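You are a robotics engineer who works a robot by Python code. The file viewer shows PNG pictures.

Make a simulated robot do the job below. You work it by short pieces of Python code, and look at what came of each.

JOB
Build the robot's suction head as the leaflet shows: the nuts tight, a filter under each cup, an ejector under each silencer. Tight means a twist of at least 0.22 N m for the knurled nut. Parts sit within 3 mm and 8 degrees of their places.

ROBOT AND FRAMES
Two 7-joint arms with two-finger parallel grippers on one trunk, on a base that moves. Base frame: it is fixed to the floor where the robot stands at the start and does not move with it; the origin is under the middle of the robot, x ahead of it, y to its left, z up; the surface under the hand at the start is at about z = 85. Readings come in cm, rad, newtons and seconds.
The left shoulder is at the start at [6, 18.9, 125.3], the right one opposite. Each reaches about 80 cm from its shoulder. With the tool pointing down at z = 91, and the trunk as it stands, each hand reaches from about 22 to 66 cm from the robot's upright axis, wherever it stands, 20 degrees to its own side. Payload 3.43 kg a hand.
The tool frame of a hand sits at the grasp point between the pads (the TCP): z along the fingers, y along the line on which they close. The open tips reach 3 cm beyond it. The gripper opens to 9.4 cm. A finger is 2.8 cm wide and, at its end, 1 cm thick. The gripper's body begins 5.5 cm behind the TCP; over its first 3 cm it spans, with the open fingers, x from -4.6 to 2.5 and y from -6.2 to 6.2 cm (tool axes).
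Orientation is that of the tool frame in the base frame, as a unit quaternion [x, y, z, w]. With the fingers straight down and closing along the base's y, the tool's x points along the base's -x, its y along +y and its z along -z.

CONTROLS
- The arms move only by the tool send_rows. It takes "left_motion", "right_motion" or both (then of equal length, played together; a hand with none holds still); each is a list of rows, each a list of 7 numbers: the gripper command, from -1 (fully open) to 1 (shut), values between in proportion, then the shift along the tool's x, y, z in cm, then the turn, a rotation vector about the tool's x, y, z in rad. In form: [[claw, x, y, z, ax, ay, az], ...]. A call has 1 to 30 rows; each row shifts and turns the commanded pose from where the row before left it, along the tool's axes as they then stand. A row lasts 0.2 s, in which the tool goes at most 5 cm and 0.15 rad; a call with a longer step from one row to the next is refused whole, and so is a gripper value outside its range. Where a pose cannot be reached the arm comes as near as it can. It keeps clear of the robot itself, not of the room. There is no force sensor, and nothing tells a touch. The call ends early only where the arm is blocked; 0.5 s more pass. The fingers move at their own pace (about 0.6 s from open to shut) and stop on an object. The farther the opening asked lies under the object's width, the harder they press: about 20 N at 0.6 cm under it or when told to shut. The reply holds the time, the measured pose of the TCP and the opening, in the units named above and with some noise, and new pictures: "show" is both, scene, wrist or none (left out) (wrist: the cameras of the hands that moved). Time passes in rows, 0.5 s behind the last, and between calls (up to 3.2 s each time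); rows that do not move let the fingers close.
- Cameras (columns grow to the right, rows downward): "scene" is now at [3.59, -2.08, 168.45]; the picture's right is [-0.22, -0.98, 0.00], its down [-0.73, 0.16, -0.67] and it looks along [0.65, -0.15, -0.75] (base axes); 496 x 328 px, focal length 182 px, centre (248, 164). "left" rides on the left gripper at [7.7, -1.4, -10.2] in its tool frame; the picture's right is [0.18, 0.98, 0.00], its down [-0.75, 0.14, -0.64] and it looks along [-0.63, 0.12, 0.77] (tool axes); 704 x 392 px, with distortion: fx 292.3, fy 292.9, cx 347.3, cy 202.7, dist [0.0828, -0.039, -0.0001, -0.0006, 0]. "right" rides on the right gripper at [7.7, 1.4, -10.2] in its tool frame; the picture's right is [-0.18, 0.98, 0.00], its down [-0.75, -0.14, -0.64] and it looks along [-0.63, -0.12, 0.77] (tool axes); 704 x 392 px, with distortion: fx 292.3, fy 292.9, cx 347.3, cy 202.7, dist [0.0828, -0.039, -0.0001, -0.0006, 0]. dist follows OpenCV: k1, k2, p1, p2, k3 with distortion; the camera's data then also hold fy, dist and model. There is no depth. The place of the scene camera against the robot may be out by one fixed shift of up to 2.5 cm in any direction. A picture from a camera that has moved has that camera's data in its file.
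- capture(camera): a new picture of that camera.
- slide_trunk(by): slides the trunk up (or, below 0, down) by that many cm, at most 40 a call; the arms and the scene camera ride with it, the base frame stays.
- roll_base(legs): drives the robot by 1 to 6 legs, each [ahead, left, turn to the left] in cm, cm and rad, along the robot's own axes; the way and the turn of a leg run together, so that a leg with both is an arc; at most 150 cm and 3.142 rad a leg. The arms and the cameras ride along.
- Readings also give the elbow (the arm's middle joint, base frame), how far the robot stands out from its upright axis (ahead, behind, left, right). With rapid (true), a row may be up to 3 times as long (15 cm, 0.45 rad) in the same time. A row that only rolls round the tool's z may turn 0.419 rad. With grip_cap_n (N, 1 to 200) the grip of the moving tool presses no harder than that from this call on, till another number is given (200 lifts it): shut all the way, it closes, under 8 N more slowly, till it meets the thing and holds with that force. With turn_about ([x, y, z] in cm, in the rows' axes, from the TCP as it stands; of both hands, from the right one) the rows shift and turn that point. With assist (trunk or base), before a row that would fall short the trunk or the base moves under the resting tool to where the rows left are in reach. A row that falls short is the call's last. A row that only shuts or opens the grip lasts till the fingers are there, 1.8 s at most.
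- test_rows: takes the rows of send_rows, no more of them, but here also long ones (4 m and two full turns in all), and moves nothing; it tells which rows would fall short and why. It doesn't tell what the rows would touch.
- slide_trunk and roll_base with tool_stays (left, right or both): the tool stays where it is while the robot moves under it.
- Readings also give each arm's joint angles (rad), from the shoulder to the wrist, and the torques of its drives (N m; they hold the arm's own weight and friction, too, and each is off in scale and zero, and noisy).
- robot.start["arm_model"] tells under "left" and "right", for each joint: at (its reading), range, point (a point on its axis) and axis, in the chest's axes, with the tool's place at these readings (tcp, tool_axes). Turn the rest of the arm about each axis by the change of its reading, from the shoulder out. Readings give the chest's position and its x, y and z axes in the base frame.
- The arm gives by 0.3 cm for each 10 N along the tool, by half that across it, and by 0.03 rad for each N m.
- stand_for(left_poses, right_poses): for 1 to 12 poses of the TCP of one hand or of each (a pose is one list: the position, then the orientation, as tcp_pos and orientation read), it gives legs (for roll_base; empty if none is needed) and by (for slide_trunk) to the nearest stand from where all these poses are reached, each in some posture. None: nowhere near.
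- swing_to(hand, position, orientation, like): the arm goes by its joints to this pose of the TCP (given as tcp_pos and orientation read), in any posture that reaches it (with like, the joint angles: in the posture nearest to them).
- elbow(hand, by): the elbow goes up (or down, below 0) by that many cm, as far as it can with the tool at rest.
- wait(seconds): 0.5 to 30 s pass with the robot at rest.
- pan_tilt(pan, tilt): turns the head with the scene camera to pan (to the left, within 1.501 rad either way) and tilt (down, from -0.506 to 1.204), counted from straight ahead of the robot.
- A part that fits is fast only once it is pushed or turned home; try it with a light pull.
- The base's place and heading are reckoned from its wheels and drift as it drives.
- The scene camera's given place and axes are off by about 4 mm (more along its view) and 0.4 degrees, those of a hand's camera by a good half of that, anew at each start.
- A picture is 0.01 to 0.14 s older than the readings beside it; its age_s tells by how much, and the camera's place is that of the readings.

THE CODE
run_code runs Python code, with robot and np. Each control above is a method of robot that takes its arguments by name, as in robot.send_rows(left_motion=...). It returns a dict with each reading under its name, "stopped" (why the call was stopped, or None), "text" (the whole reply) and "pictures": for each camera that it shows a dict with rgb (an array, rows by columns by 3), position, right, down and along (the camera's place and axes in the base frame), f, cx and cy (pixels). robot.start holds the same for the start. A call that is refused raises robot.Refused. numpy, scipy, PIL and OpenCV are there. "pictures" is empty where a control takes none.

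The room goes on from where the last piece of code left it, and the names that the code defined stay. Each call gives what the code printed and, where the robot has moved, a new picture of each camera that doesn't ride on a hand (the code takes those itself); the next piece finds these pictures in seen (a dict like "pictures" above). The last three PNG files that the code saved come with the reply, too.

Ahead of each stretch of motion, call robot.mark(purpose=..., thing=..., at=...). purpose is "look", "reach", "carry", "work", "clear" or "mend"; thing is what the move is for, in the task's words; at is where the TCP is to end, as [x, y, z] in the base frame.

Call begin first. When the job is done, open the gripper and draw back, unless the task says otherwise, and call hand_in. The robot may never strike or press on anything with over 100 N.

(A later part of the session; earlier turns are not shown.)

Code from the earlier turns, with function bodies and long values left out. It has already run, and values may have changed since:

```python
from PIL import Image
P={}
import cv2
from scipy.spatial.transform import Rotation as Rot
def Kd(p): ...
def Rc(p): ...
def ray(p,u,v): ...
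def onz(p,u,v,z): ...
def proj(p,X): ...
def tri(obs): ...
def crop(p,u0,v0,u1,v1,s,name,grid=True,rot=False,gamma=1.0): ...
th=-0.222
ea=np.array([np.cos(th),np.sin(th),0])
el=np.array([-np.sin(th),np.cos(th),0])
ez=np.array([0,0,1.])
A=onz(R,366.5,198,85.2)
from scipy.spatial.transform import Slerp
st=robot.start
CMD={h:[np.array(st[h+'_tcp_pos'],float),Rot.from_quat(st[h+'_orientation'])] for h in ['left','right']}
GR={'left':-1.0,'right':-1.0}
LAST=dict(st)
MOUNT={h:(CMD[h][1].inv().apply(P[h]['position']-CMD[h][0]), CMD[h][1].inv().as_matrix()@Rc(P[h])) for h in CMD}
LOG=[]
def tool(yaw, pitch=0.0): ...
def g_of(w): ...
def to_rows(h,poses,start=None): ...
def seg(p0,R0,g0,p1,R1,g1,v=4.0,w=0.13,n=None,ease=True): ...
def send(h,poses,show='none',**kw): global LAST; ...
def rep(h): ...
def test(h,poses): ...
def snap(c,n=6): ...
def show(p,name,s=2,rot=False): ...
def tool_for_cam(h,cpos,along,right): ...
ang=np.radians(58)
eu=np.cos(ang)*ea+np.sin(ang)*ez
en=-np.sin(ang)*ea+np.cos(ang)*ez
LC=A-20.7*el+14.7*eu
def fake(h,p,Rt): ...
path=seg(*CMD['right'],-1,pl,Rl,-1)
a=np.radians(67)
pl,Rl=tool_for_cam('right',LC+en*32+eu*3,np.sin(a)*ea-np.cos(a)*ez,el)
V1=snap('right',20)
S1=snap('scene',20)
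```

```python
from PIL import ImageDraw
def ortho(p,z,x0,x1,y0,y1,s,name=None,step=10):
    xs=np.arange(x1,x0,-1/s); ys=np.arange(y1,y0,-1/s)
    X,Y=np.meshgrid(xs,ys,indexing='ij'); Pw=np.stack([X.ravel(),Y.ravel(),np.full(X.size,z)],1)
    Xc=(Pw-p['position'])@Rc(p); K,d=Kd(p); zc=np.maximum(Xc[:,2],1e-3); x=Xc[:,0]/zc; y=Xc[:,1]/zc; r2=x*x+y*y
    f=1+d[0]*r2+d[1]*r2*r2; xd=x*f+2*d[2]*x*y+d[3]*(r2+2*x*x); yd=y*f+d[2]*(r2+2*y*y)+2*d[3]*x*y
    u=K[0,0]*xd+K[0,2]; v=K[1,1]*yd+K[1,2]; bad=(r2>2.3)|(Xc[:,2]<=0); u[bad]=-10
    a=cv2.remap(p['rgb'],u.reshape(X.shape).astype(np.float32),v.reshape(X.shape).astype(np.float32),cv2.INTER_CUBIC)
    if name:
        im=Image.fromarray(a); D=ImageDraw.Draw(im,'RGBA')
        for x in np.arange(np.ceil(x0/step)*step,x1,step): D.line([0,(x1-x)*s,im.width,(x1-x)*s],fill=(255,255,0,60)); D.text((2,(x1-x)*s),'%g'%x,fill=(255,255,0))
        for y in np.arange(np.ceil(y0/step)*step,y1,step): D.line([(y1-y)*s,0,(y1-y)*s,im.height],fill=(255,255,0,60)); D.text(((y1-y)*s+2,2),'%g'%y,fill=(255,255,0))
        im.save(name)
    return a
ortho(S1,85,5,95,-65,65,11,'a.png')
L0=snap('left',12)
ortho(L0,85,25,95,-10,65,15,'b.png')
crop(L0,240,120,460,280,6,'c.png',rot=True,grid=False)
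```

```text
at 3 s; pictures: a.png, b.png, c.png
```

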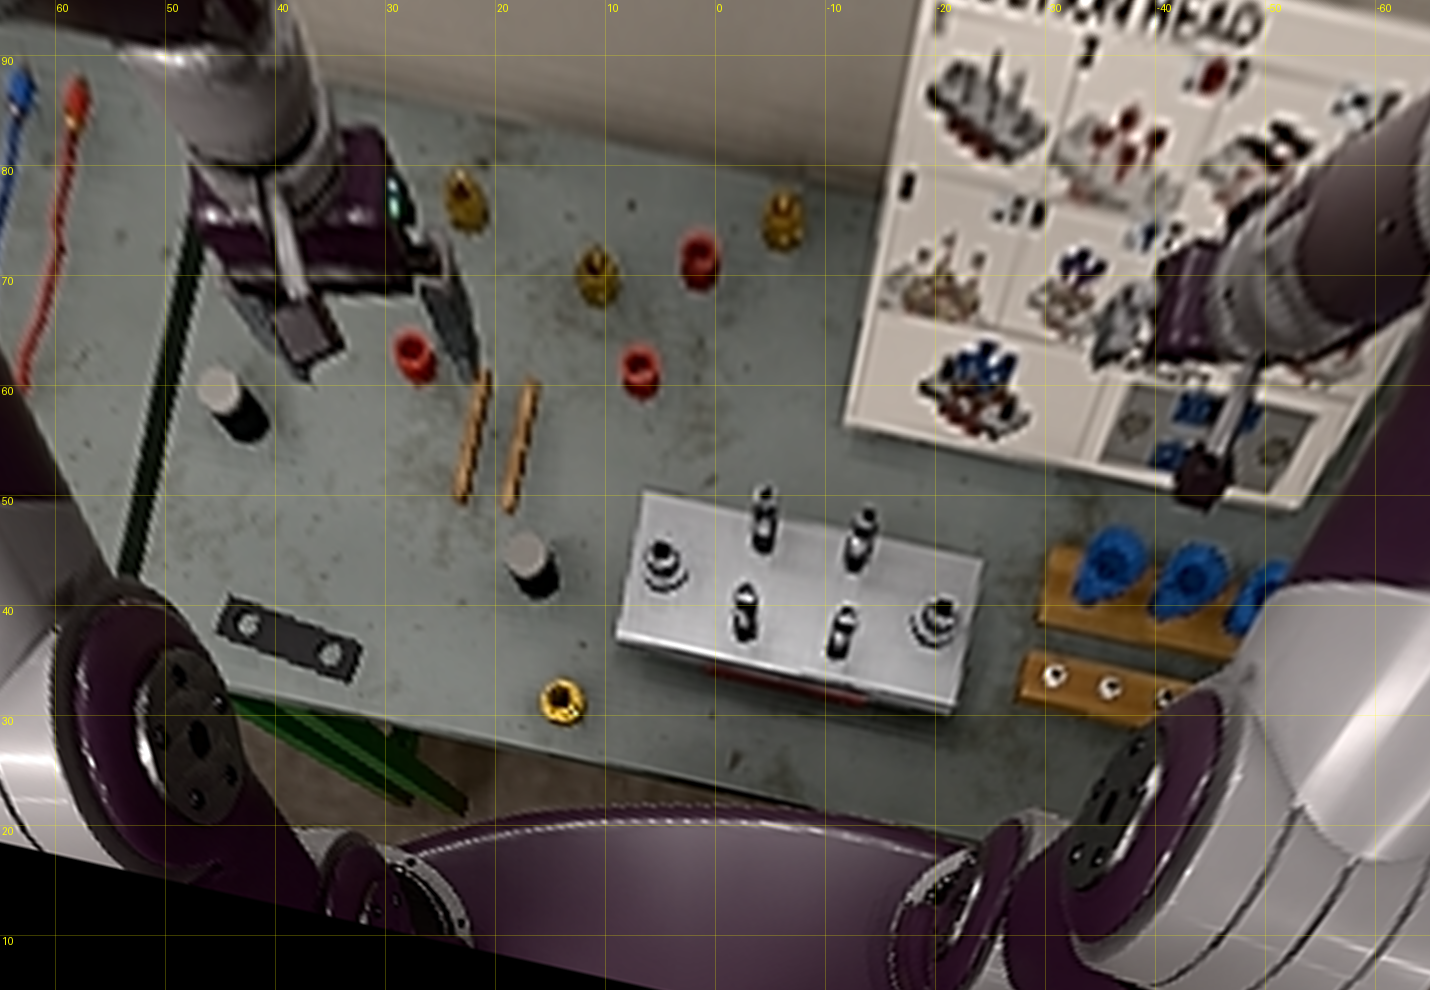

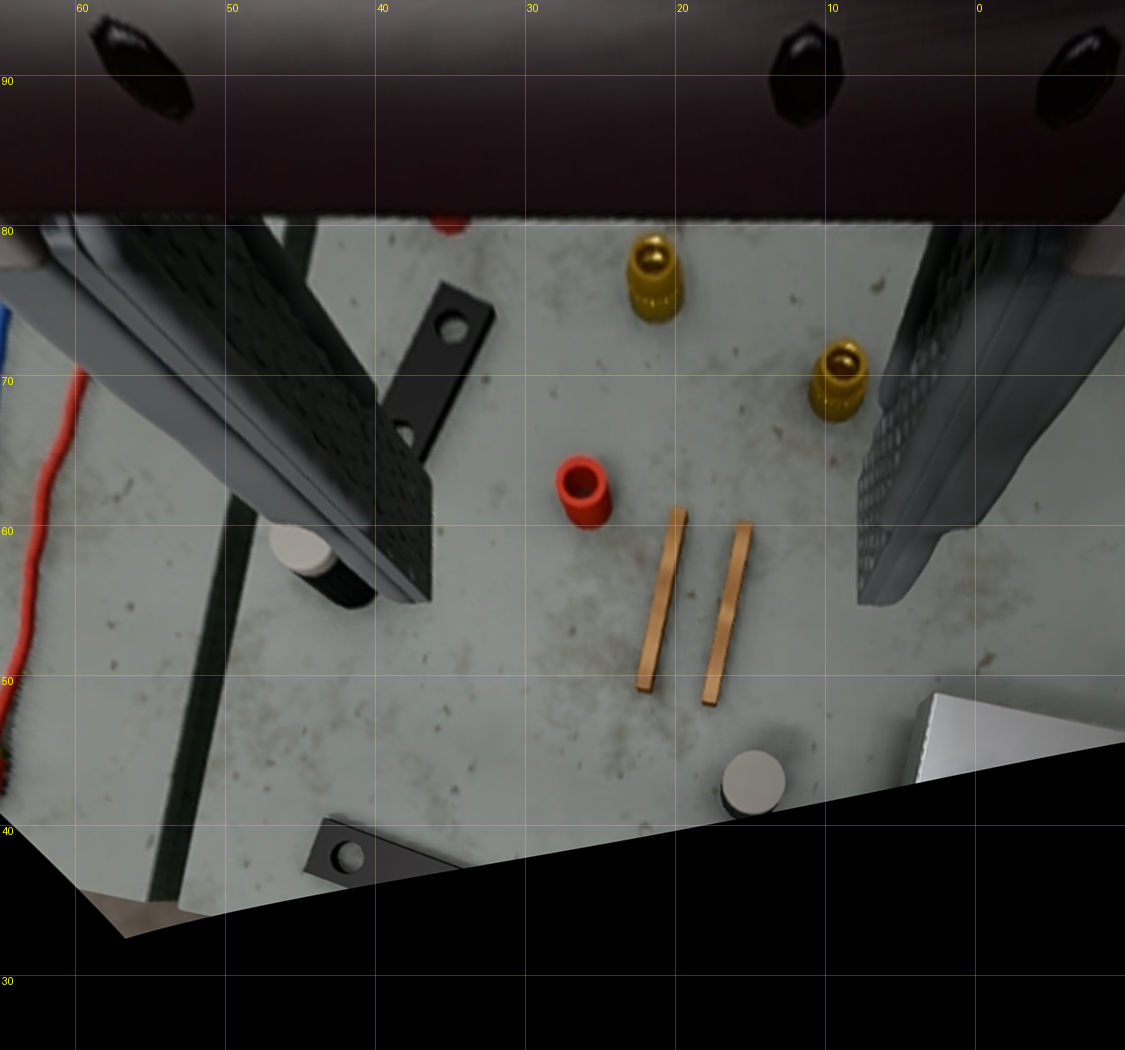

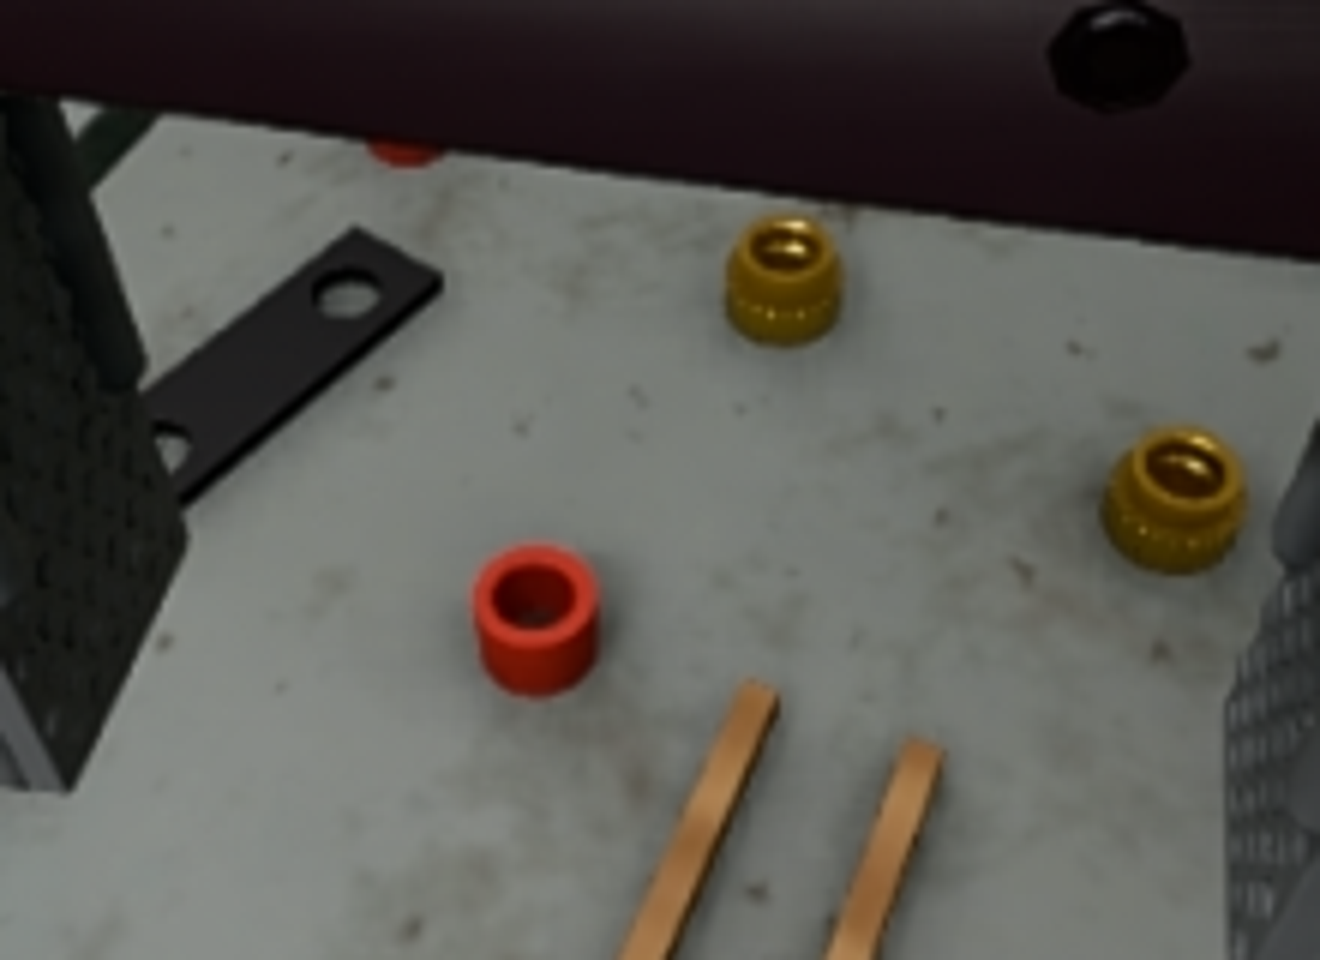

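```python
from scipy.optimize import least_squares
AM=robot.start['arm_model']
def fk(h,q):
    m=AM[h]; Rr=np.eye(3); t=np.zeros(3); pts=[]
    for i in range(7):
        ax=np.array(m['axis'][i]); ax=ax/np.linalg.norm(ax); p=np.array(m['point'][i]); pts.append(Rr@p+t)
        Ri=cv2.Rodrigues(ax*(q[i]-m['at'][i]))[0]
        t=t+Rr@(p-Ri@p); Rr=Rr@Ri
    return Rr@np.array(m['tcp'])+t, Rr@np.array(m['tool_axes']).T, pts
print(fk('right',LAST['right_joint angles'])[0]+LAST['chest position'],LAST['right_tcp_pos'])
def pose(p,yaw,pitch=0): return list(map(float,p))+list(map(float,tool(yaw,pitch).as_quat()))
parts=dict(s1=(61.3,25.8),s2=(60.3,6),s3=(70,.5),s4=(81,35),k1=(37,38),k2=(69.5,36.5),n1=(30.5,13),n2=(68.5,9.3),n3=(75.4,21.3),n4=(73.5,-7),z1=(41.5,15),z2=(56,41.5))
far=[pose([*parts[k],88.5],0) for k in ['s3','s4','n3','n4','k2']]
pl_=[pose([36,-2.5,98],-.2),pose([34,-10.5,98],-.2)]
r=robot.stand_for(left_poses=far+pl_); print(r['text'])
r=robot.stand_for(left_poses=far+pl_+[pose([37,38,88.3],1.2)],right_poses=pl_+[pose([27,-55,91],-.2),pose([73.5,-7,88.5],0)]); print(r['text'])
r=robot.stand_for(left_poses=[far[1]]); print(r['text'])
r=robot.stand_for(left_poses=[pose([*parts[k],88.5],0,.35) for k in ['s3','s4','n3','n4','k2']]+pl_); print(r['text'])
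crop(S1,0,200,330,328,4,'a.png',gamma=.6)
R0=P['right']
crop(R0,230,10,560,190,4,'b.png')
```

```text
[ 45.298 -32.402 111.773] [45.21, -32.33, 111.6]
legs: [[22.5, 15.0, 0.0], [0.0, 0.0, -0.524]]
by: -10.0
legs: None
by: None
legs: [[30.0, 15.0, 0.0]]
by: 0.0
legs: [[15.0, 7.5, 0.0], [0.0, 0.0, -0.524]]
by: -10.0
at 3 s; pictures: scene, a.png, b.png
```

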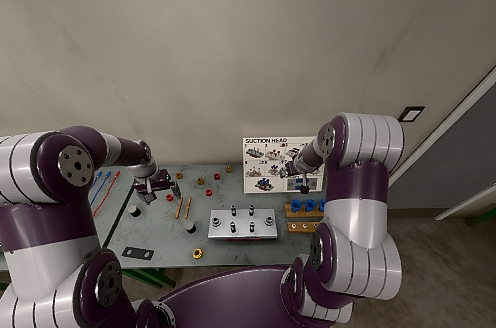

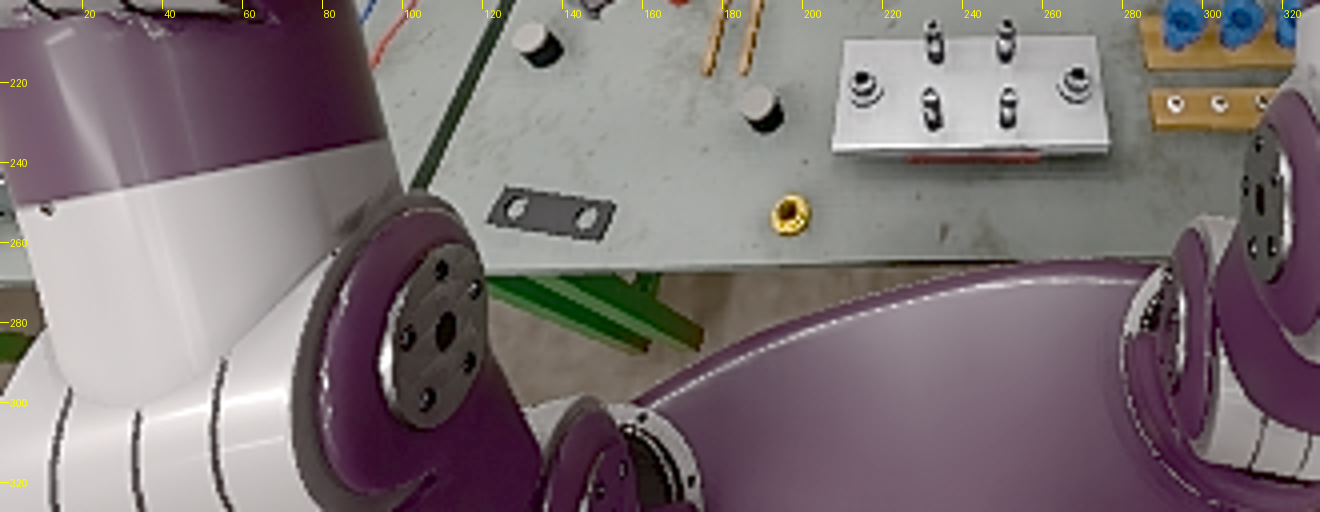

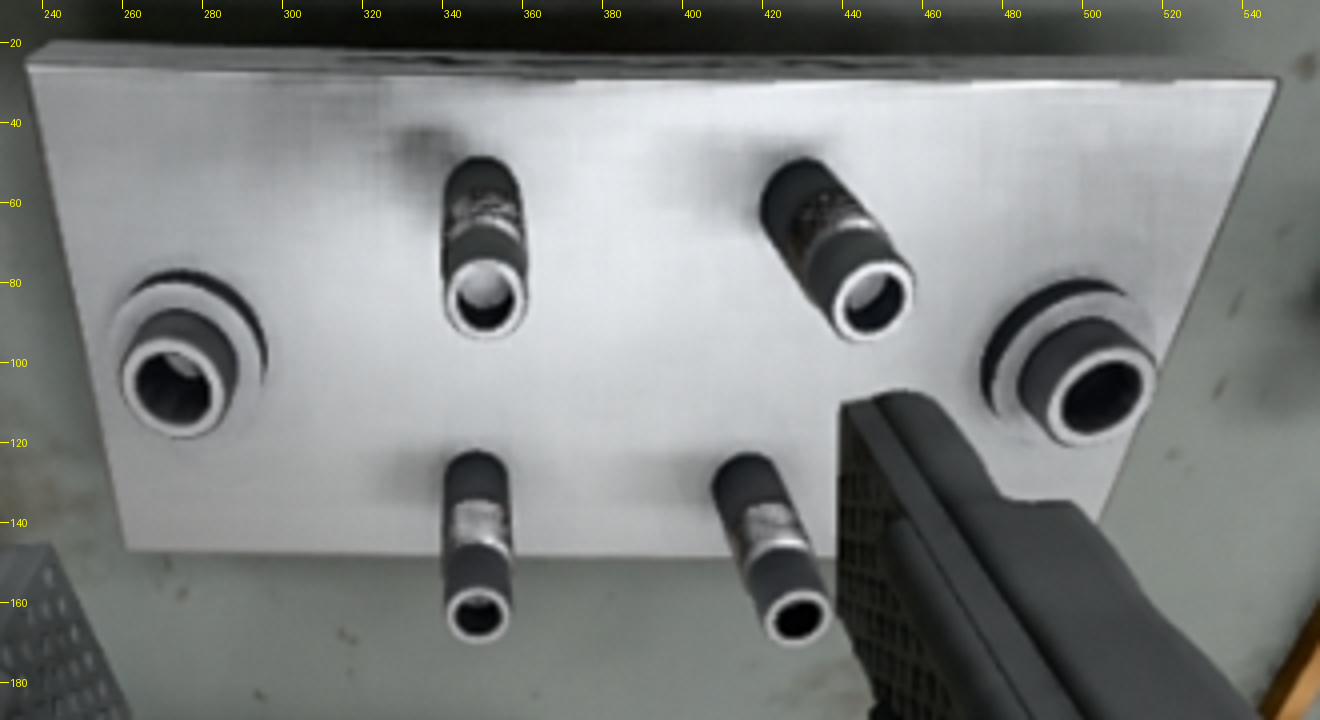

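```python
def ik(h,p,Rt,q0,base=(0,0,0),cz=125.3):
    Rb=Rot.from_euler('z',base[2]); pc=Rb.inv().apply(np.array(p)-[base[0]+.27*0+.45,base[1],cz]); Rm=(Rb.inv()*Rt).as_matrix()
    rg=np.array(AM[h]['range']); q0=np.clip(q0,rg[:,0]+.02,rg[:,1]-.02)
    def f(q):
        t,M,_=fk(h,q); return np.r_[t-pc,30*cv2.Rodrigues(M@Rm.T)[0].ravel(),.02*(q-q0)]
    s=least_squares(f,q0,bounds=(rg[:,0]+.015,rg[:,1]-.015)); return s.x,float(np.linalg.norm(s.fun[:6]))
for pit in [0,.3,.5,.7]:
    ps=[(np.array([x,18.9,88.4]),tool(0,pit),-1) for x in [50,56,58,60,62,64,66,68,70,72,74,76,78,80]]
    print(pit); test('left',ps)
print(onz(S1,172,286,0),onz(S1,160,286,0))
```

```text
0
left hand would fall short: row 6, 7, 8, 9, 10, 11, 12, 13, 14 (row 6: joint 6 at its end (1 is at the shoulder); short by 1.8 cm and 0.0 rad; no clear posture reaches the last pose from here; it does with the base 20.0 cm ahead and 0.0 to the left and the trunk moved by -15.0; with assist the robot looks for a place from which the rows are in reach)
0.3
left hand would fall short: row 9, 10, 11, 12, 13, 14 (row 9: the arm is stretched; short by 1.0 cm and 0.0 rad; no clear posture reaches the last pose from here; it does with the base 20.0 cm ahead and 0.0 to the left; with assist the robot looks for a place from which the rows are in reach)
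0.5
left hand would fall short: row 11, 12, 13, 14 (row 11: the arm is stretched; short by 1.6 cm and 0.0 rad; no clear posture reaches the last pose from here; it does with the base 10.0 cm ahead and 0.0 to the left and the trunk moved by -15.0; with assist the robot looks for a place from which the rows are in reach)
0.7
left hand would fall short: row 12, 13, 14 (row 12: the arm is stretched; short by 1.0 cm and 0.0 rad; no clear posture reaches the last pose from here; it does with the base 10.0 cm ahead and 0.0 to the left; with assist the robot looks for a place from which the rows are in reach)
[39.455 50.13   0.   ] [41.493 59.201  0.   ]
at 3 s; pictures: scene
```

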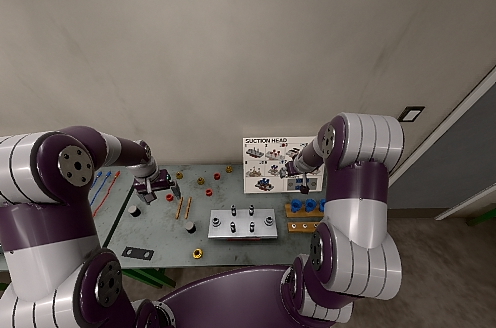

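```python
for z in [70,80,88,96,104]:
    xs=[26,22,20,18,16,14,12,10,8,6,4,2,0,-2,-4]
    ps=[(np.array([40,0,z+5]),tool(-.4,-.8),1)]+[(np.array([x,0,z]),tool(-.4,-1.1),1) for x in xs]
    print('z',z); test('left',ps)
```

```text
z 70
left hand would fall short: row 1, 2, 3, 4, 5, 6, 7, 8, 9, 10, 11, 12, 13, 14, 15, 16 (row 1: joint 6 at its end (1 is at the shoulder); short by 16.6 cm and 0.349 rad; the last pose is in reach with the trunk moved by -50.0 cm; with assist the robot looks for a place from which the rows are in reach)
z 80
left hand would fall short: row 1, 2, 3, 4, 5, 6, 7, 8, 9, 10, 11, 12, 13, 14, 15, 16 (row 1: joint 6 at its end (1 is at the shoulder); short by 15.7 cm and 0.401 rad; the last pose is in reach with the trunk moved by -40.0 cm; with assist the robot looks for a place from which the rows are in reach)
z 88
left hand would fall short: row 1, 2, 3, 4, 5, 6, 7, 8, 9, 14, 15, 16 (row 1: joint 6 at its end (1 is at the shoulder); short by 15.4 cm and 0.471 rad; the last pose is in reach with the trunk moved by -30.0 cm; with assist the robot looks for a place from which the rows are in reach)
z 96
left hand would fall short: row 1, 2, 3, 4, 5, 6, 7, 8, 9, 10, 11, 12, 13, 14, 15, 16 (row 1: joint 6 at its end (1 is at the shoulder); short by 15.3 cm and 0.576 rad; the last pose is in reach with the trunk moved by -25.0 cm; with assist the robot looks for a place from which the rows are in reach)
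z 104
left hand would fall short: row 1, 2, 3, 4, 5, 6, 7, 8, 9, 10, 11, 12, 13, 14, 15, 16 (row 1: joint 6 at its end (1 is at the shoulder); short by 14.7 cm and 0.663 rad; the last pose is in reach with the trunk moved by -15.0 cm; with assist the robot looks for a place from which the rows are in reach)
at 3 s; pictures: scene
```

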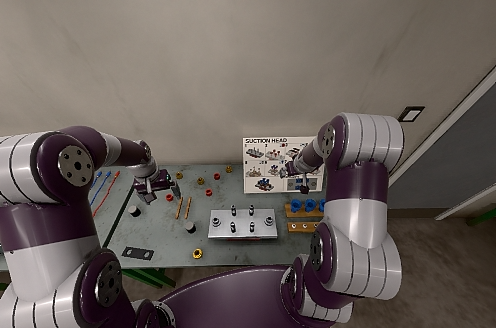

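```python
def T(a,l,z=0): return a*ea+l*el+z*ez
def AL(p): p=np.array(p,float); return np.array([p[:2]@ea[:2],p[:2]@el[:2]]+([p[2]] if len(p)>2 else []))
def virt(stand,p,Q):
    a0,l0,hd=stand; Rb=Rot.from_euler('z',hd); return Rb.inv().apply(p-T(a0,l0)),Rb.inv()*Q
def vt(h,stand,poses,label=''):
    ps=[(*virt(stand,p,Q),0.0) for p,Q in poses]
    r=robot.test_rows(**{h+'_motion':to_rows(h,ps)}); print(label,h,r['text'][:170])
stems0={k:onz(R0,u,v,97.6) for k,(u,v) in dict(FR=(350.7,84),FL=(447.5,84),BR=(349,163),BL=(428.7,163.5)).items()}
print({k:AL(v) for k,v in stems0.items()})
print(tri([(R0,350.7,84),(S1,251.6,224)]),tri([(R0,349,163),(S1,251.3,205.5)]))
for stand in [(10,12,th),(13,12,th),(13,16,th-.15),(16,12,th)]:
    print('STAND',stand)
    for k in ['s4','n3','n4','s3','k2']:
        vt('left',stand,[(np.array([*parts[k],100]),tool(th,.3)),(np.array([*parts[k],88.6]),tool(th))],k)
    vt('left',stand,[(np.array([*parts['k1'],100]),tool(th+1.5)),(np.array([*parts['k1'],88.2]),tool(th+1.5))],'k1')
    vt('left',stand,[(np.array([*parts['n1'],100]),tool(th)),(np.array([*parts['n1'],88.2]),tool(th))],'n1')
    for k in ['FL','FR']:
        p=stems0[k].copy(); 
        vt('left',stand,[(p+[0,0,8],tool(th))]+[(p,tool(th+y)) for y in [0,.5,1,1.5,1,.5,0,-.5,-1,-1.5,-2,-2.5,-3]],k)
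        vt('right',stand,[(p+[0,0,12],tool(th)),(p,tool(th))],k)
```

```text
{'FR': array([35.459, -4.526, 97.6  ]), 'FL': array([35.241,  3.641, 97.6  ]), 'BR': array([43.255, -4.366, 97.6  ]), 'BL': array([43.06 ,  3.801, 97.6  ])}
(array([ 37.823, -12.233,  85.94 ]), [0.6976386376517385, 0.6976386376517487]) (array([ 47.248, -14.239,  87.384]), [0.7096575317714149, 0.7096575317714143])
STAND (10, 12, -0.222)
s4 left left hand would fall short: row 2 (row 2: joint 6 at its end (1 is at the shoulder); short by 3.5 cm and 0.087 rad; no clear posture reaches the last pose from here; it d
n3 left every row is in reach
n4 left left hand would fall short: row 2 (row 2: joint 6 at its end (1 is at the shoulder); short by 6.2 cm and 0.175 rad; no clear posture reaches the last pose from here; it d
s3 left every row is in reach
k2 left every row is in reach
k1 left every row is in reach
n1 left left hand would fall short: row 1, 2 (row 1: the arm would meet the robot's body; short by 10.9 cm and 0.0 rad; the last pose is in reach with the trunk moved by 10.0 cm;
FL left left hand would fall short: row 2, 3, 4, 5, 6, 7, 8, 9, 10, 11, 12, 13, 14 (row 2: the arm would meet the robot's body; short by 7.9 cm and 0.0 rad; another posture of th
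FL right right hand would fall short: row 2 (row 2: the arm would meet the robot's body; short by 7.8 cm and 0.0 rad; the last pose is in reach with the trunk moved by 5.0 cm; wit
FR left left hand would fall short: row 2, 3, 4, 5, 6, 7, 8, 9, 10, 11, 12, 13, 14 (row 2: the arm would meet the robot's body; short by 7.4 cm and 0.0 rad; another posture of th
FR right right hand would fall short: row 2 (row 2: the arm would meet the robot's body; short by 7.7 cm and 0.0 rad; the last pose is in reach with the trunk moved by 5.0 cm; wit
STAND (13, 12, -0.222)
s4 left every row is in reach
n3 left every row is in reach
n4 left left hand would fall short: row 2 (row 2: joint 6 at its end (1 is at the shoulder); short by 2.5 cm and 0.07 rad; no clear posture reaches the last pose from here; it do
s3 left every row is in reach
k2 left every row is in reach
k1 left left hand would fall short: row 1, 2 (row 1: the arm would meet the robot's body; short by 3.6 cm and 0.157 rad; another posture of the arm reaches the last pose; with as
n1 left left hand would fall short: row 1, 2 (row 1: the arm would meet the robot's body; short by 13.5 cm and 0.0 rad; no clear posture reaches the last pose from here; it does 
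FL left left hand would fall short: row 1, 2, 3, 4, 5, 6, 7, 8, 9, 10, 11, 12, 13, 14 (row 1: the arm would meet the robot's body; short by 0.9 cm and 0.0 rad; another posture of
FL right right hand would fall short: row 2 (row 2: the arm would meet the robot's body; short by 8.2 cm and 0.0 rad; the last pose is in reach with the trunk moved by 5.0 cm; wit
FR left left hand would fall short: row 1, 2, 3, 4, 5, 6, 7, 8, 9, 10, 11, 12, 13, 14 (row 1: the arm would meet the robot's body; short by 1.3 cm and 0.0 rad; another posture of
FR right right hand would fall short: row 1, 2 (row 1: the arm would meet the robot's body; short by 1.2 cm and 0.017 rad; the last pose is in reach with the trunk moved by 5.0 cm
STAND (13, 16, -0.372)
s4 left every row is in reach
n3 left every row is in reach
n4 left left hand would fall short: row 2 (row 2: joint 6 at its end (1 is at the shoulder); short by 0.9 cm and 0.017 rad; no clear posture reaches the last pose from here; it d
s3 left every row is in reach
k2 left every row is in reach
k1 left left hand would fall short: row 1, 2 (row 1: the arm would meet the robot's body; short by 9.8 cm and 0.436 rad; another posture of the arm reaches the last pose; with as
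n1 left left hand would fall short: row 1, 2 (row 1: the arm would meet the robot's body; short by 14.1 cm and 0.052 rad; no clear posture reaches the last pose from here; it doe
FL left left hand would fall short: row 1, 2, 3, 4, 5, 6, 7, 8, 9, 10, 11, 12, 13, 14 (row 1: the arm would meet the robot's body; short by 0.9 cm and 0.0 rad; another posture of
FL right right hand would fall short: row 2 (row 2: the arm would meet the robot's body; short by 8.2 cm and 0.0 rad; the last pose is in reach with the trunk moved by 5.0 cm; wit
FR left left hand would fall short: row 2, 3, 4, 5, 6, 7, 8, 9, 10, 11, 12, 13, 14 (row 2: the arm would meet the robot's body; short by 7.4 cm and 0.0 rad; another posture of th
FR right right hand would fall short: row 2 (row 2: the arm would meet the robot's body; short by 7.8 cm and 0.0 rad; the last pose is in reach with the trunk moved by 5.0 cm; wit
STAND (16, 12, -0.222)
s4 left every row is in reach
n3 left every row is in reach
n4 left every row is in reach
s3 left every row is in reach
k2 left every row is in reach
k1 left left hand would fall short: row 1, 2 (row 1: the arm would meet the robot's body; short by 9.8 cm and 0.401 rad; another posture of the arm reaches the last pose; with as
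n1 left left hand would fall short: row 1, 2 (row 1: the arm would meet the robot's body; short by 15.6 cm and 0.0 rad; no clear posture reaches the last pose from here; it does 
FL left left hand would fall short: row 1, 2, 3, 4, 5, 6, 7, 8, 9, 10, 11, 12, 13, 14 (row 1: the arm would meet the robot's body; short by 1.0 cm and 0.0 rad; the last pose is i
FL right right hand would fall short: row 2 (row 2: the arm would meet the robot's body; short by 8.1 cm and 0.0 rad; the last pose is in reach with the trunk moved by -10.0 cm; w
FR left left hand would fall short: row 1, 2, 3, 4, 5, 6, 7, 8, 9, 10, 11, 12, 13, 14 (row 1: the arm would meet the other arm; short by 4.6 cm and 0.0 rad; the last pose is in r
FR right right hand would fall short: row 1, 2 (row 1: the arm would meet the robot's body; short by 6.1 cm and 0.105 rad; the last pose is in reach with the trunk moved by 15.0 c
at 3 s; pictures: scene
```

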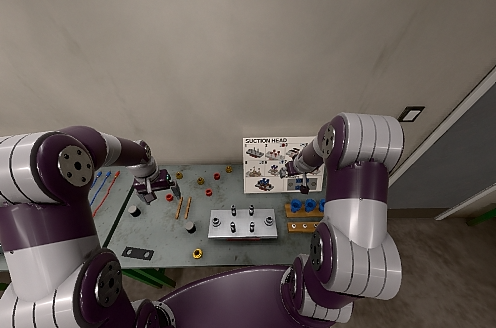

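```python
import re
def firstfail(h,poses):
    r=robot.test_rows(**{h+'_motion':to_rows(h,[(p,Q,0.) for p,Q in poses])})
    m=re.search(r'row (\d+): ([^;]*);',r['text']); return (int(m.group(1)),m.group(2)) if m else None
xs=list(range(34,9,-1))
for yaw in [0,-1.5,1.5]:
  for y in [-10,0,15]:
    out=[]
    for z in [80,85,88,91,94,97,100,104,108]:
        f=firstfail('left',[(np.array([36,y,z]),tool(yaw))]+[(np.array([x,y,z]),tool(yaw)) for x in xs])
        out.append((z,(xs[max(f[0]-2,0)],f[1][-9:]) if f else None))
    print(yaw,y,out)
```

```text
0 -10 [(80, (19, "ot's body")), (85, (19, "ot's body")), (88, (19, "ot's body")), (91, (19, "ot's body")), (94, (25, "ot's body")), (97, (26, "ot's body")), (100, (26, "ot's body")), (104, (25, "ot's body")), (108, (19, 'other arm'))]
0 0 [(80, (18, "ot's body")), (85, (19, "ot's body")), (88, (19, "ot's body")), (91, (19, "ot's body")), (94, (25, "ot's body")), (97, (26, "ot's body")), (100, (26, "ot's body")), (104, (25, "ot's body")), (108, (18, "ot's body"))]
0 15 [(80, (14, "ot's body")), (85, (19, "ot's body")), (88, (19, "ot's body")), (91, (19, "ot's body")), (94, (24, "ot's body")), (97, (26, "ot's body")), (100, (26, "ot's body")), (104, (26, "ot's body")), (108, (21, "ot's body"))]
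-1.5 -10 [(80, (19, "ot's body")), (85, (19, "ot's body")), (88, (19, "ot's body")), (91, (19, "ot's body")), (94, (19, "ot's body")), (97, (20, "ot's body")), (100, (22, "ot's body")), (104, (22, "ot's body")), (108, (22, "ot's body"))]
-1.5 0 [(80, (18, "ot's body")), (85, (19, "ot's body")), (88, (19, "ot's body")), (91, (19, "ot's body")), (94, (19, "ot's body")), (97, (20, "ot's body")), (100, (22, "ot's body")), (104, (22, "ot's body")), (108, (22, "ot's body"))]
-1.5 15 [(80, (14, "ot's body")), (85, (19, "ot's body")), (88, (19, "ot's body")), (91, (19, "ot's body")), (94, (19, "ot's body")), (97, (20, "ot's body")), (100, (22, "ot's body")), (104, (22, "ot's body")), (108, (22, "ot's body"))]
1.5 -10 [(80, (19, "ot's body")), (85, (19, "ot's body")), (88, (19, "ot's body")), (91, (19, "ot's body")), (94, (19, "ot's body")), (97, (20, "ot's body")), (100, (22, "ot's body")), (104, (22, "ot's body")), (108, (22, "ot's body"))]
1.5 0 [(80, (18, "ot's body")), (85, (19, "ot's body")), (88, (19, "ot's body")), (91, (19, "ot's body")), (94, (19, "ot's body")), (97, (20, "ot's body")), (100, (22, "ot's body")), (104, (22, "ot's body")), (108, (22, "ot's body"))]
1.5 15 [(80, (14, "ot's body")), (85, (19, "ot's body")), (88, (19, "ot's body")), (91, (19, "ot's body")), (94, (19, "ot's body")), (97, (20, "ot's body")), (100, (22, "ot's body")), (104, (22, "ot's body")), (108, (22, "ot's body"))]
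at 3 s; pictures: scene
```

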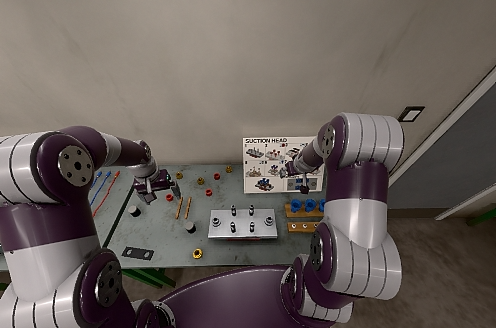

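```python
for z in [91,91.5,92,92.5,93]:
    e1=[AL(onz(R0,549,29.3,z)),AL(onz(R0,506,137,z))]; e2=[AL(onz(L0,209.5,56.5,z)),AL(onz(L0,216,2,z))]
    print(z,e1,e2,AL(onz(R0,236.3,25,z)),AL(onz(R0,260.7,146.7,z)))
for z in [92.3]:
    print([AL(onz(R0,u,v,z)) for u,v in [(350,57.5),(430,59),(348.6,129.8),(416,130.5)]])
for z in [97,97.5,98,98.5,99]:
    print([AL(onz(R0,u,v,z)) for u,v in [(350.7,84),(447.5,84),(349,163),(428.7,163.5)]])
print([AL(onz(R0,u,v,88.5)) for u,v in [(176,74),(129.5,73),(82.5,71.5),(36,70.5),(-8,69)]])
print([AL(onz(R0,u,v,93)) for u,v in [(172,159),(112,158),(54,157)]])
```

```text
91 [array([32.271, 14.037, 91.   ]), array([43.276, 14.397, 91.   ])] [array([44.553, 15.15 , 91.   ]), array([39.547, 15.205, 91.   ])] [ 32.828 -15.282  91.   ] [ 45.504 -15.122  91.   ]
91.5 [array([32.189, 13.74 , 91.5  ]), array([43.024, 14.094, 91.5  ])] [array([44.354, 15.294, 91.5  ]), array([39.423, 15.348, 91.5  ])] [ 32.738 -15.125  91.5  ] [ 45.218 -14.967  91.5  ]
92 [array([32.108, 13.443, 92.   ]), array([42.772, 13.791, 92.   ])] [array([44.154, 15.439, 92.   ]), array([39.298, 15.492, 92.   ])] [ 32.648 -14.968  92.   ] [ 44.931 -14.813  92.   ]
92.5 [array([32.027, 13.145, 92.5  ]), array([42.52 , 13.489, 92.5  ])] [array([43.955, 15.583, 92.5  ]), array([39.174, 15.635, 92.5  ])] [ 32.558 -14.811  92.5  ] [ 44.645 -14.658  92.5  ]
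93 [array([31.946, 12.848, 93.   ]), array([42.268, 13.186, 93.   ])] [array([43.756, 15.728, 93.   ]), array([39.05 , 15.779, 93.   ])] [ 32.468 -14.654  93.   ] [ 44.359 -14.504  93.   ]
[array([34.768, -4.57 , 92.3  ]), array([34.683,  3.157, 92.3  ]), array([42.2  , -4.423, 92.3  ]), array([42.053,  3.252, 92.3  ])]
[array([35.657, -4.511, 97.   ]), array([35.434,  3.846, 97.   ]), array([43.634, -4.348, 97.   ]), array([43.435,  4.011, 97.   ])]
[array([35.492, -4.523, 97.5  ]), array([35.273,  3.675, 97.5  ]), array([43.318, -4.363, 97.5  ]), array([43.122,  3.836, 97.5  ])]
[array([35.328, -4.536, 98.   ]), array([35.113,  3.504, 98.   ]), array([43.002, -4.378, 98.   ]), array([42.81 ,  3.662, 98.   ])]
[array([35.164, -4.548, 98.5  ]), array([34.953,  3.333, 98.5  ]), array([42.686, -4.393, 98.5  ]), array([42.498,  3.488, 98.5  ])]
[array([35.  , -4.56, 99.  ]), array([34.793,  3.162, 99.   ]), array([42.37 , -4.409, 99.   ]), array([42.185,  3.313, 99.   ])]
[array([ 38.302, -23.682,  88.5  ]), array([ 38.464, -28.653,  88.5  ]), array([ 38.544, -33.625,  88.5  ]), array([ 38.612, -38.633,  88.5  ]), array([ 38.51 , -43.548,  88.5  ])]
[array([ 46.464, -25.012,  93.   ]), array([ 46.629, -31.696,  93.   ]), array([ 46.76 , -38.114,  93.   ])]
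at 3 s; pictures: none, as the robot has not moved
```

```python
def ok(h,stand,poses): 
    return firstfail(h,[virt(stand,p,Q) for p,Q in poses])
def sh(h,stand):
    a0,l0,hd=stand; return T(a0,l0)+Rot.from_euler('z',hd).apply([6.2,18.9 if h=='left' else -18.9,0])
for stand in [(7,12,th-.1),(7.5,14,th-.15),(8,12,th-.2),(7,14,th-.25)]:
    print('STAND',stand, AL(sh('left',stand)[:2]),AL(sh('right',stand)[:2]))
    res={}
    for k in ['s3','s4','k2','n2','n3','n4']:
        p=np.array([*parts[k],88.6]); d=p-sh('left',stand); yaw=np.arctan2(d[1],d[0])
        for le in [0,.1,.2,.3,.4,.5]:
            if ok('left',stand,[(p+[-6,0,10],tool(yaw,le)),(p,tool(yaw,le))]) is None: break
        res[k]=(round(np.linalg.norm(d[:2]),1),le)
    print(res)
    p=np.array([*parts['k1'],88.1]); print(' k1',ok('left',stand,[(p+[3,0,14],tool(-.3)),(p,tool(-.3))]))
    p=np.array([*parts['n1'],88.6]); print(' n1',[ok('left',stand,[(p+[9,0,10],tool(y)),(p+[2,0,3],tool(y)),(p,tool(y))]) for y in [-.3,-1.8]],ok('right',stand,[(p+[9,0,10],tool(0)),(p+[2,0,3],tool(0)),(p,tool(0))]))
    for l in [3.8,-4.5]:
        print(' stem',l,[ok('left',stand,[(T(35.4,l,106),tool(th))]+[(T(35.4,l,z),tool(th+y)) for y in [0,.4,.8,1.2,.8,.4,0,-.4,-.8,-1.2,-1.6,-2]]) for z in [96,101]],ok('right',stand,[(T(35.4,l,112),tool(th)),(T(35.4,l,100),tool(th))]))
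    print(' ej',ok('right',stand,[(T(38.5,-49,102),tool(th-.5)),(T(38.5,-49,91),tool(th-.5))]),'cup',ok('right',stand,[(T(47,-44,102),tool(th-.5)),(T(47,-44,91),tool(th-.5))]),'port',ok('right',stand,[(T(39.5,11.5,110),tool(th)),(T(39.5,11.5,97),tool(th))]))
```

```text
STAND (7, 12, -0.322) [15.056 30.187] [11.282 -7.425]
{'s3': (np.float64(55.0), 0), 's4': (np.float64(60.3), 0.2), 'k2': (np.float64(49.3), 0), 'n2': (np.float64(50.1), 0), 'n3': (np.float64(54.3), 0), 'n4': (np.float64(61.8), 0.3)}
 k1 None
 n1 [(2, "the arm would meet the robot's body"), (3, "the arm would meet the robot's body")] (2, "the arm would meet the robot's body")
 stem 3.8 [None, None] None
 stem -4.5 [None, None] None
 ej None cup None port None
STAND (7.5, 14, -0.372) [16.455 31.761] [10.806 -5.614]
{'s3': (np.float64(54.1), 0), 's4': (np.float64(58.5), 0.1), 'k2': (np.float64(47.3), 0), 'n2': (np.float64(48.9), 0), 'n3': (np.float64(52.7), 0), 'n4': (np.float64(61.0), 0.2)}
 k1 None
 n1 [(2, "the arm would meet the robot's body"), (3, "the arm would meet the robot's body")] (2, "the arm would meet the robot's body")
 stem 3.8 [None, None] None
 stem -4.5 [None, None] None
 ej None cup None port None
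STAND (8, 12, -0.42200000000000004) [17.831 29.292] [10.322 -7.755]
{'s3': (np.float64(52.1), 0), 's4': (np.float64(58.1), 0.1), 'k2': (np.float64(47.2), 0), 'n2': (np.float64(47.2), 0), 'n3': (np.float64(51.7), 0), 'n4': (np.float64(58.9), 0.1)}
 k1 None
 n1 [(1, "the arm would meet the robot's body"), (2, "the arm would meet the robot's body")] (1, "the arm would meet the robot's body")
 stem 3.8 [None, None] None
 stem -4.5 [None, None] None
 ej None cup None port None
STAND (7, 14, -0.472) [17.683 30.779] [ 8.331 -5.846]
{'s3': (np.float64(52.6), 0), 's4': (np.float64(57.7), 0.1), 'k2': (np.float64(46.6), 0), 'n2': (np.float64(47.6), 0), 'n3': (np.float64(51.6), 0), 'n4': (np.float64(59.5), 0.2)}
 k1 None
 n1 [(1, "the arm would meet the robot's body"), (3, "the arm would meet the robot's body")] (1, "the arm would meet the robot's body")
 stem 3.8 [None, None] None
 stem -4.5 [None, None] None
 ej None cup None port None
at 3 s; pictures: scene
```

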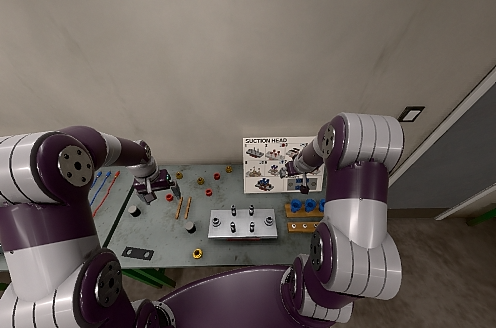

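```python
print('table rear edge',[AL(onz(p,u,v,85)) for p,u,v in [(L0,40,190),(L0,122,210),(R0,640,280),(R0,700,281),(S1,180,164.3),(S1,235,164)]])
print('floor line',[AL(onz(S1,u,v,0)) for u,v in [(385,219.5),(430,218.3)]])
print('n4',tri([(V1,570,95),(S1,228.3,168.8)]),AL(tri([(V1,570,95),(S1,228.3,168.8)])[0]))
crop(P['scene'],360,190,470,240,10,'a.png',gamma=.7)
for stand in [(9,12,th-.3),(9,13,th-.38),(9,14,th-.45)]:
    print('STAND',stand, AL(sh('left',stand)[:2]),AL(sh('right',stand)[:2]))
    res={}
    for k in ['s3','s4','k2','n2','n3','n4']:
        p=np.array([*parts[k],88.6]); d=p-sh('left',stand); yaw=th
        for le in [0,.1,.2,.3,.4,.5]:
            if ok('left',stand,[(p+[-6,0,10],tool(yaw,le)),(p,tool(yaw,le))]) is None: break
        res[k]=(round(np.linalg.norm(d[:2]),1),le)
    print(res)
    p=np.array([*parts['k1'],88.1]); print(' k1',[ok('left',stand,[(p+[12,-8,14],tool(-.2)),(p+[0,0,8],tool(y)),(p,tool(y))]) for y in [-.33]])
    for l in [3.8,-4.5]:
        print(' stem',l,[ok('left',stand,[(T(35.4,l,106),tool(th))]+[(T(35.4,l,z),tool(th+y)) for y in [0,.4,.8,1.2,.8,.4,0,-.4,-.8,-1.2,-1.6,-2]]) for z in [95,101]])
```

```text
table rear edge [array([78.818, -8.907, 85.   ]), array([78.487,  2.778, 85.   ]), array([78.091, 57.883, 85.   ]), array([78.129, 71.189, 85.   ]), array([78.084, 40.344, 85.   ]), array([78.365,  6.719, 85.   ])]
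floor line [array([  81.946, -134.502,    0.   ]), array([  83.228, -179.094,    0.   ])]
n4 (array([74.484, -6.099, 85.632]), [0.015288235795810179, 0.015288235795818438]) [73.999 10.451 85.632]
STAND (9, 12, -0.522) [20.508 28.224] [ 9.338 -7.888]
{'s3': (np.float64(49.2), 0), 's4': (np.float64(56.1), 0), 'k2': (np.float64(45.3), 0), 'n2': (np.float64(44.4), 0), 'n3': (np.float64(49.2), 0), 'n4': (np.float64(56.0), 0)}
 k1 [None]
 stem 3.8 [None, None]
 stem -4.5 [None, None]
STAND (9, 13, -0.602) [21.768 28.252] [ 7.747 -6.851]
{'s3': (np.float64(48.0), 0), 's4': (np.float64(54.9), 0), 'k2': (np.float64(44.2), 0), 'n2': (np.float64(43.2), 0), 'n3': (np.float64(48.0), 0), 'n4': (np.float64(54.8), 0)}
 k1 [None]
 stem 3.8 [None, None]
 stem -4.5 [None, None]
STAND (9, 14, -0.672) [22.804 28.322] [ 6.362 -5.715]
{'s3': (np.float64(47.0), 0), 's4': (np.float64(54.0), 0), 'k2': (np.float64(43.3), 0), 'n2': (np.float64(42.2), 0), 'n3': (np.float64(46.9), 0), 'n4': (np.float64(53.9), 0)}
 k1 [None]
 stem 3.8 [None, None]
 stem -4.5 [None, None]
at 3 s; pictures: scene, a.png
```

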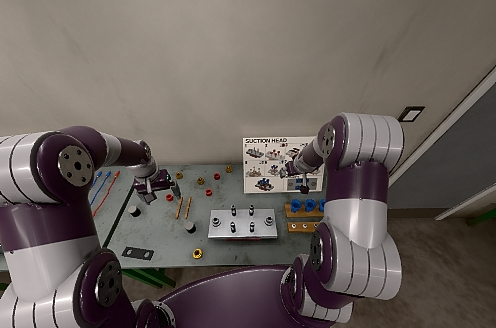

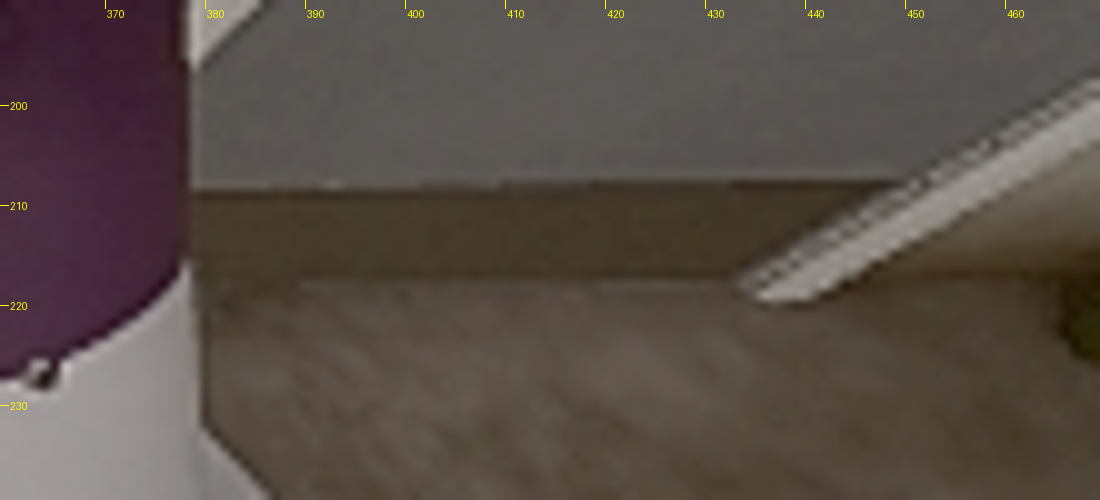

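```python
def roll_to(a0,l0,hd):
    global LAST
    x,y,h0=LAST['robot x, y, heading']; d=Rot.from_euler('z',-h0).apply(T(a0,l0)-[x,y,0])[:2]; t=hd-h0
    V=np.array([[np.sin(t)/t,-(1-np.cos(t))/t],[(1-np.cos(t))/t,np.sin(t)/t]]) if abs(t)>1e-4 else np.eye(2)
    v=np.linalg.solve(V,d); print('leg',v,t)
    o=robot.roll_base(legs=[[float(v[0]),float(v[1]),float(t)]]); LAST=o; print(o['text'])
    for h in CMD: CMD[h]=[np.array(o[h+'_tcp_pos'],float),Rot.from_quat(o[h+'_orientation'])]
    return o
print(LAST['robot x, y, heading'])
robot.mark(purpose='reach',thing='spacer',at=[58.0,0.6,114.2])
o=roll_to(9,13,th-.4)
print(AL(o['robot x, y, heading'][:2]))
L1=snap('left',10); R1=snap('right',10); show(L1,'a.png'); show(R1,'b.png',rot=True)
```

```text
[-0.27, 0.09, -0.002]
leg [ 8.211 13.976] -0.62
time_s: 5.5
left_tcp_pos: [58.28, -0.68, 114.2]
left_orientation: [0.316, 0.949, 0.0, -0.001]
left_grip_width: 9.41
left_joint angles: [-0.002, 0.349, 0.18, 1.859, 0.0, 0.754, 0.002]
left_joint torques: [-0.79, -7.6, -5.14, -4.74, -0.14, 0.08, 0.14]
left_elbow: [41.52, 11.79, 152.38]
right_tcp_pos: [29.08, -42.59, 111.62]
right_orientation: [0.326, 0.916, -0.117, 0.201]
right_grip_width: 9.4
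right_joint angles: [0.361, 0.091, 0.628, 1.848, 0.52, 0.124, -0.824]
right_joint torques: [0.24, -10.05, -7.95, -3.79, 0.1, -0.54, -0.07]
right_elbow: [13.24, -20.75, 150.95]
trunk travel left (down, up): [-82.5, 16.5]
robot x, y, heading: [11.9, 10.02, -0.641]
stands out: [48.3, 25.8, 26.6, 38.5]
chest position: [12.15, 10.06, 125.25]
chest axes: [[0.8013, -0.5983, -0.0018], [0.5983, 0.8013, 0.0], [0.0015, -0.0011, 1.0]]
head pan, tilt: [-0.222, 0.841]
[ 9.402 12.394]
at 5 s; pictures: scene, a.png, b.png
```

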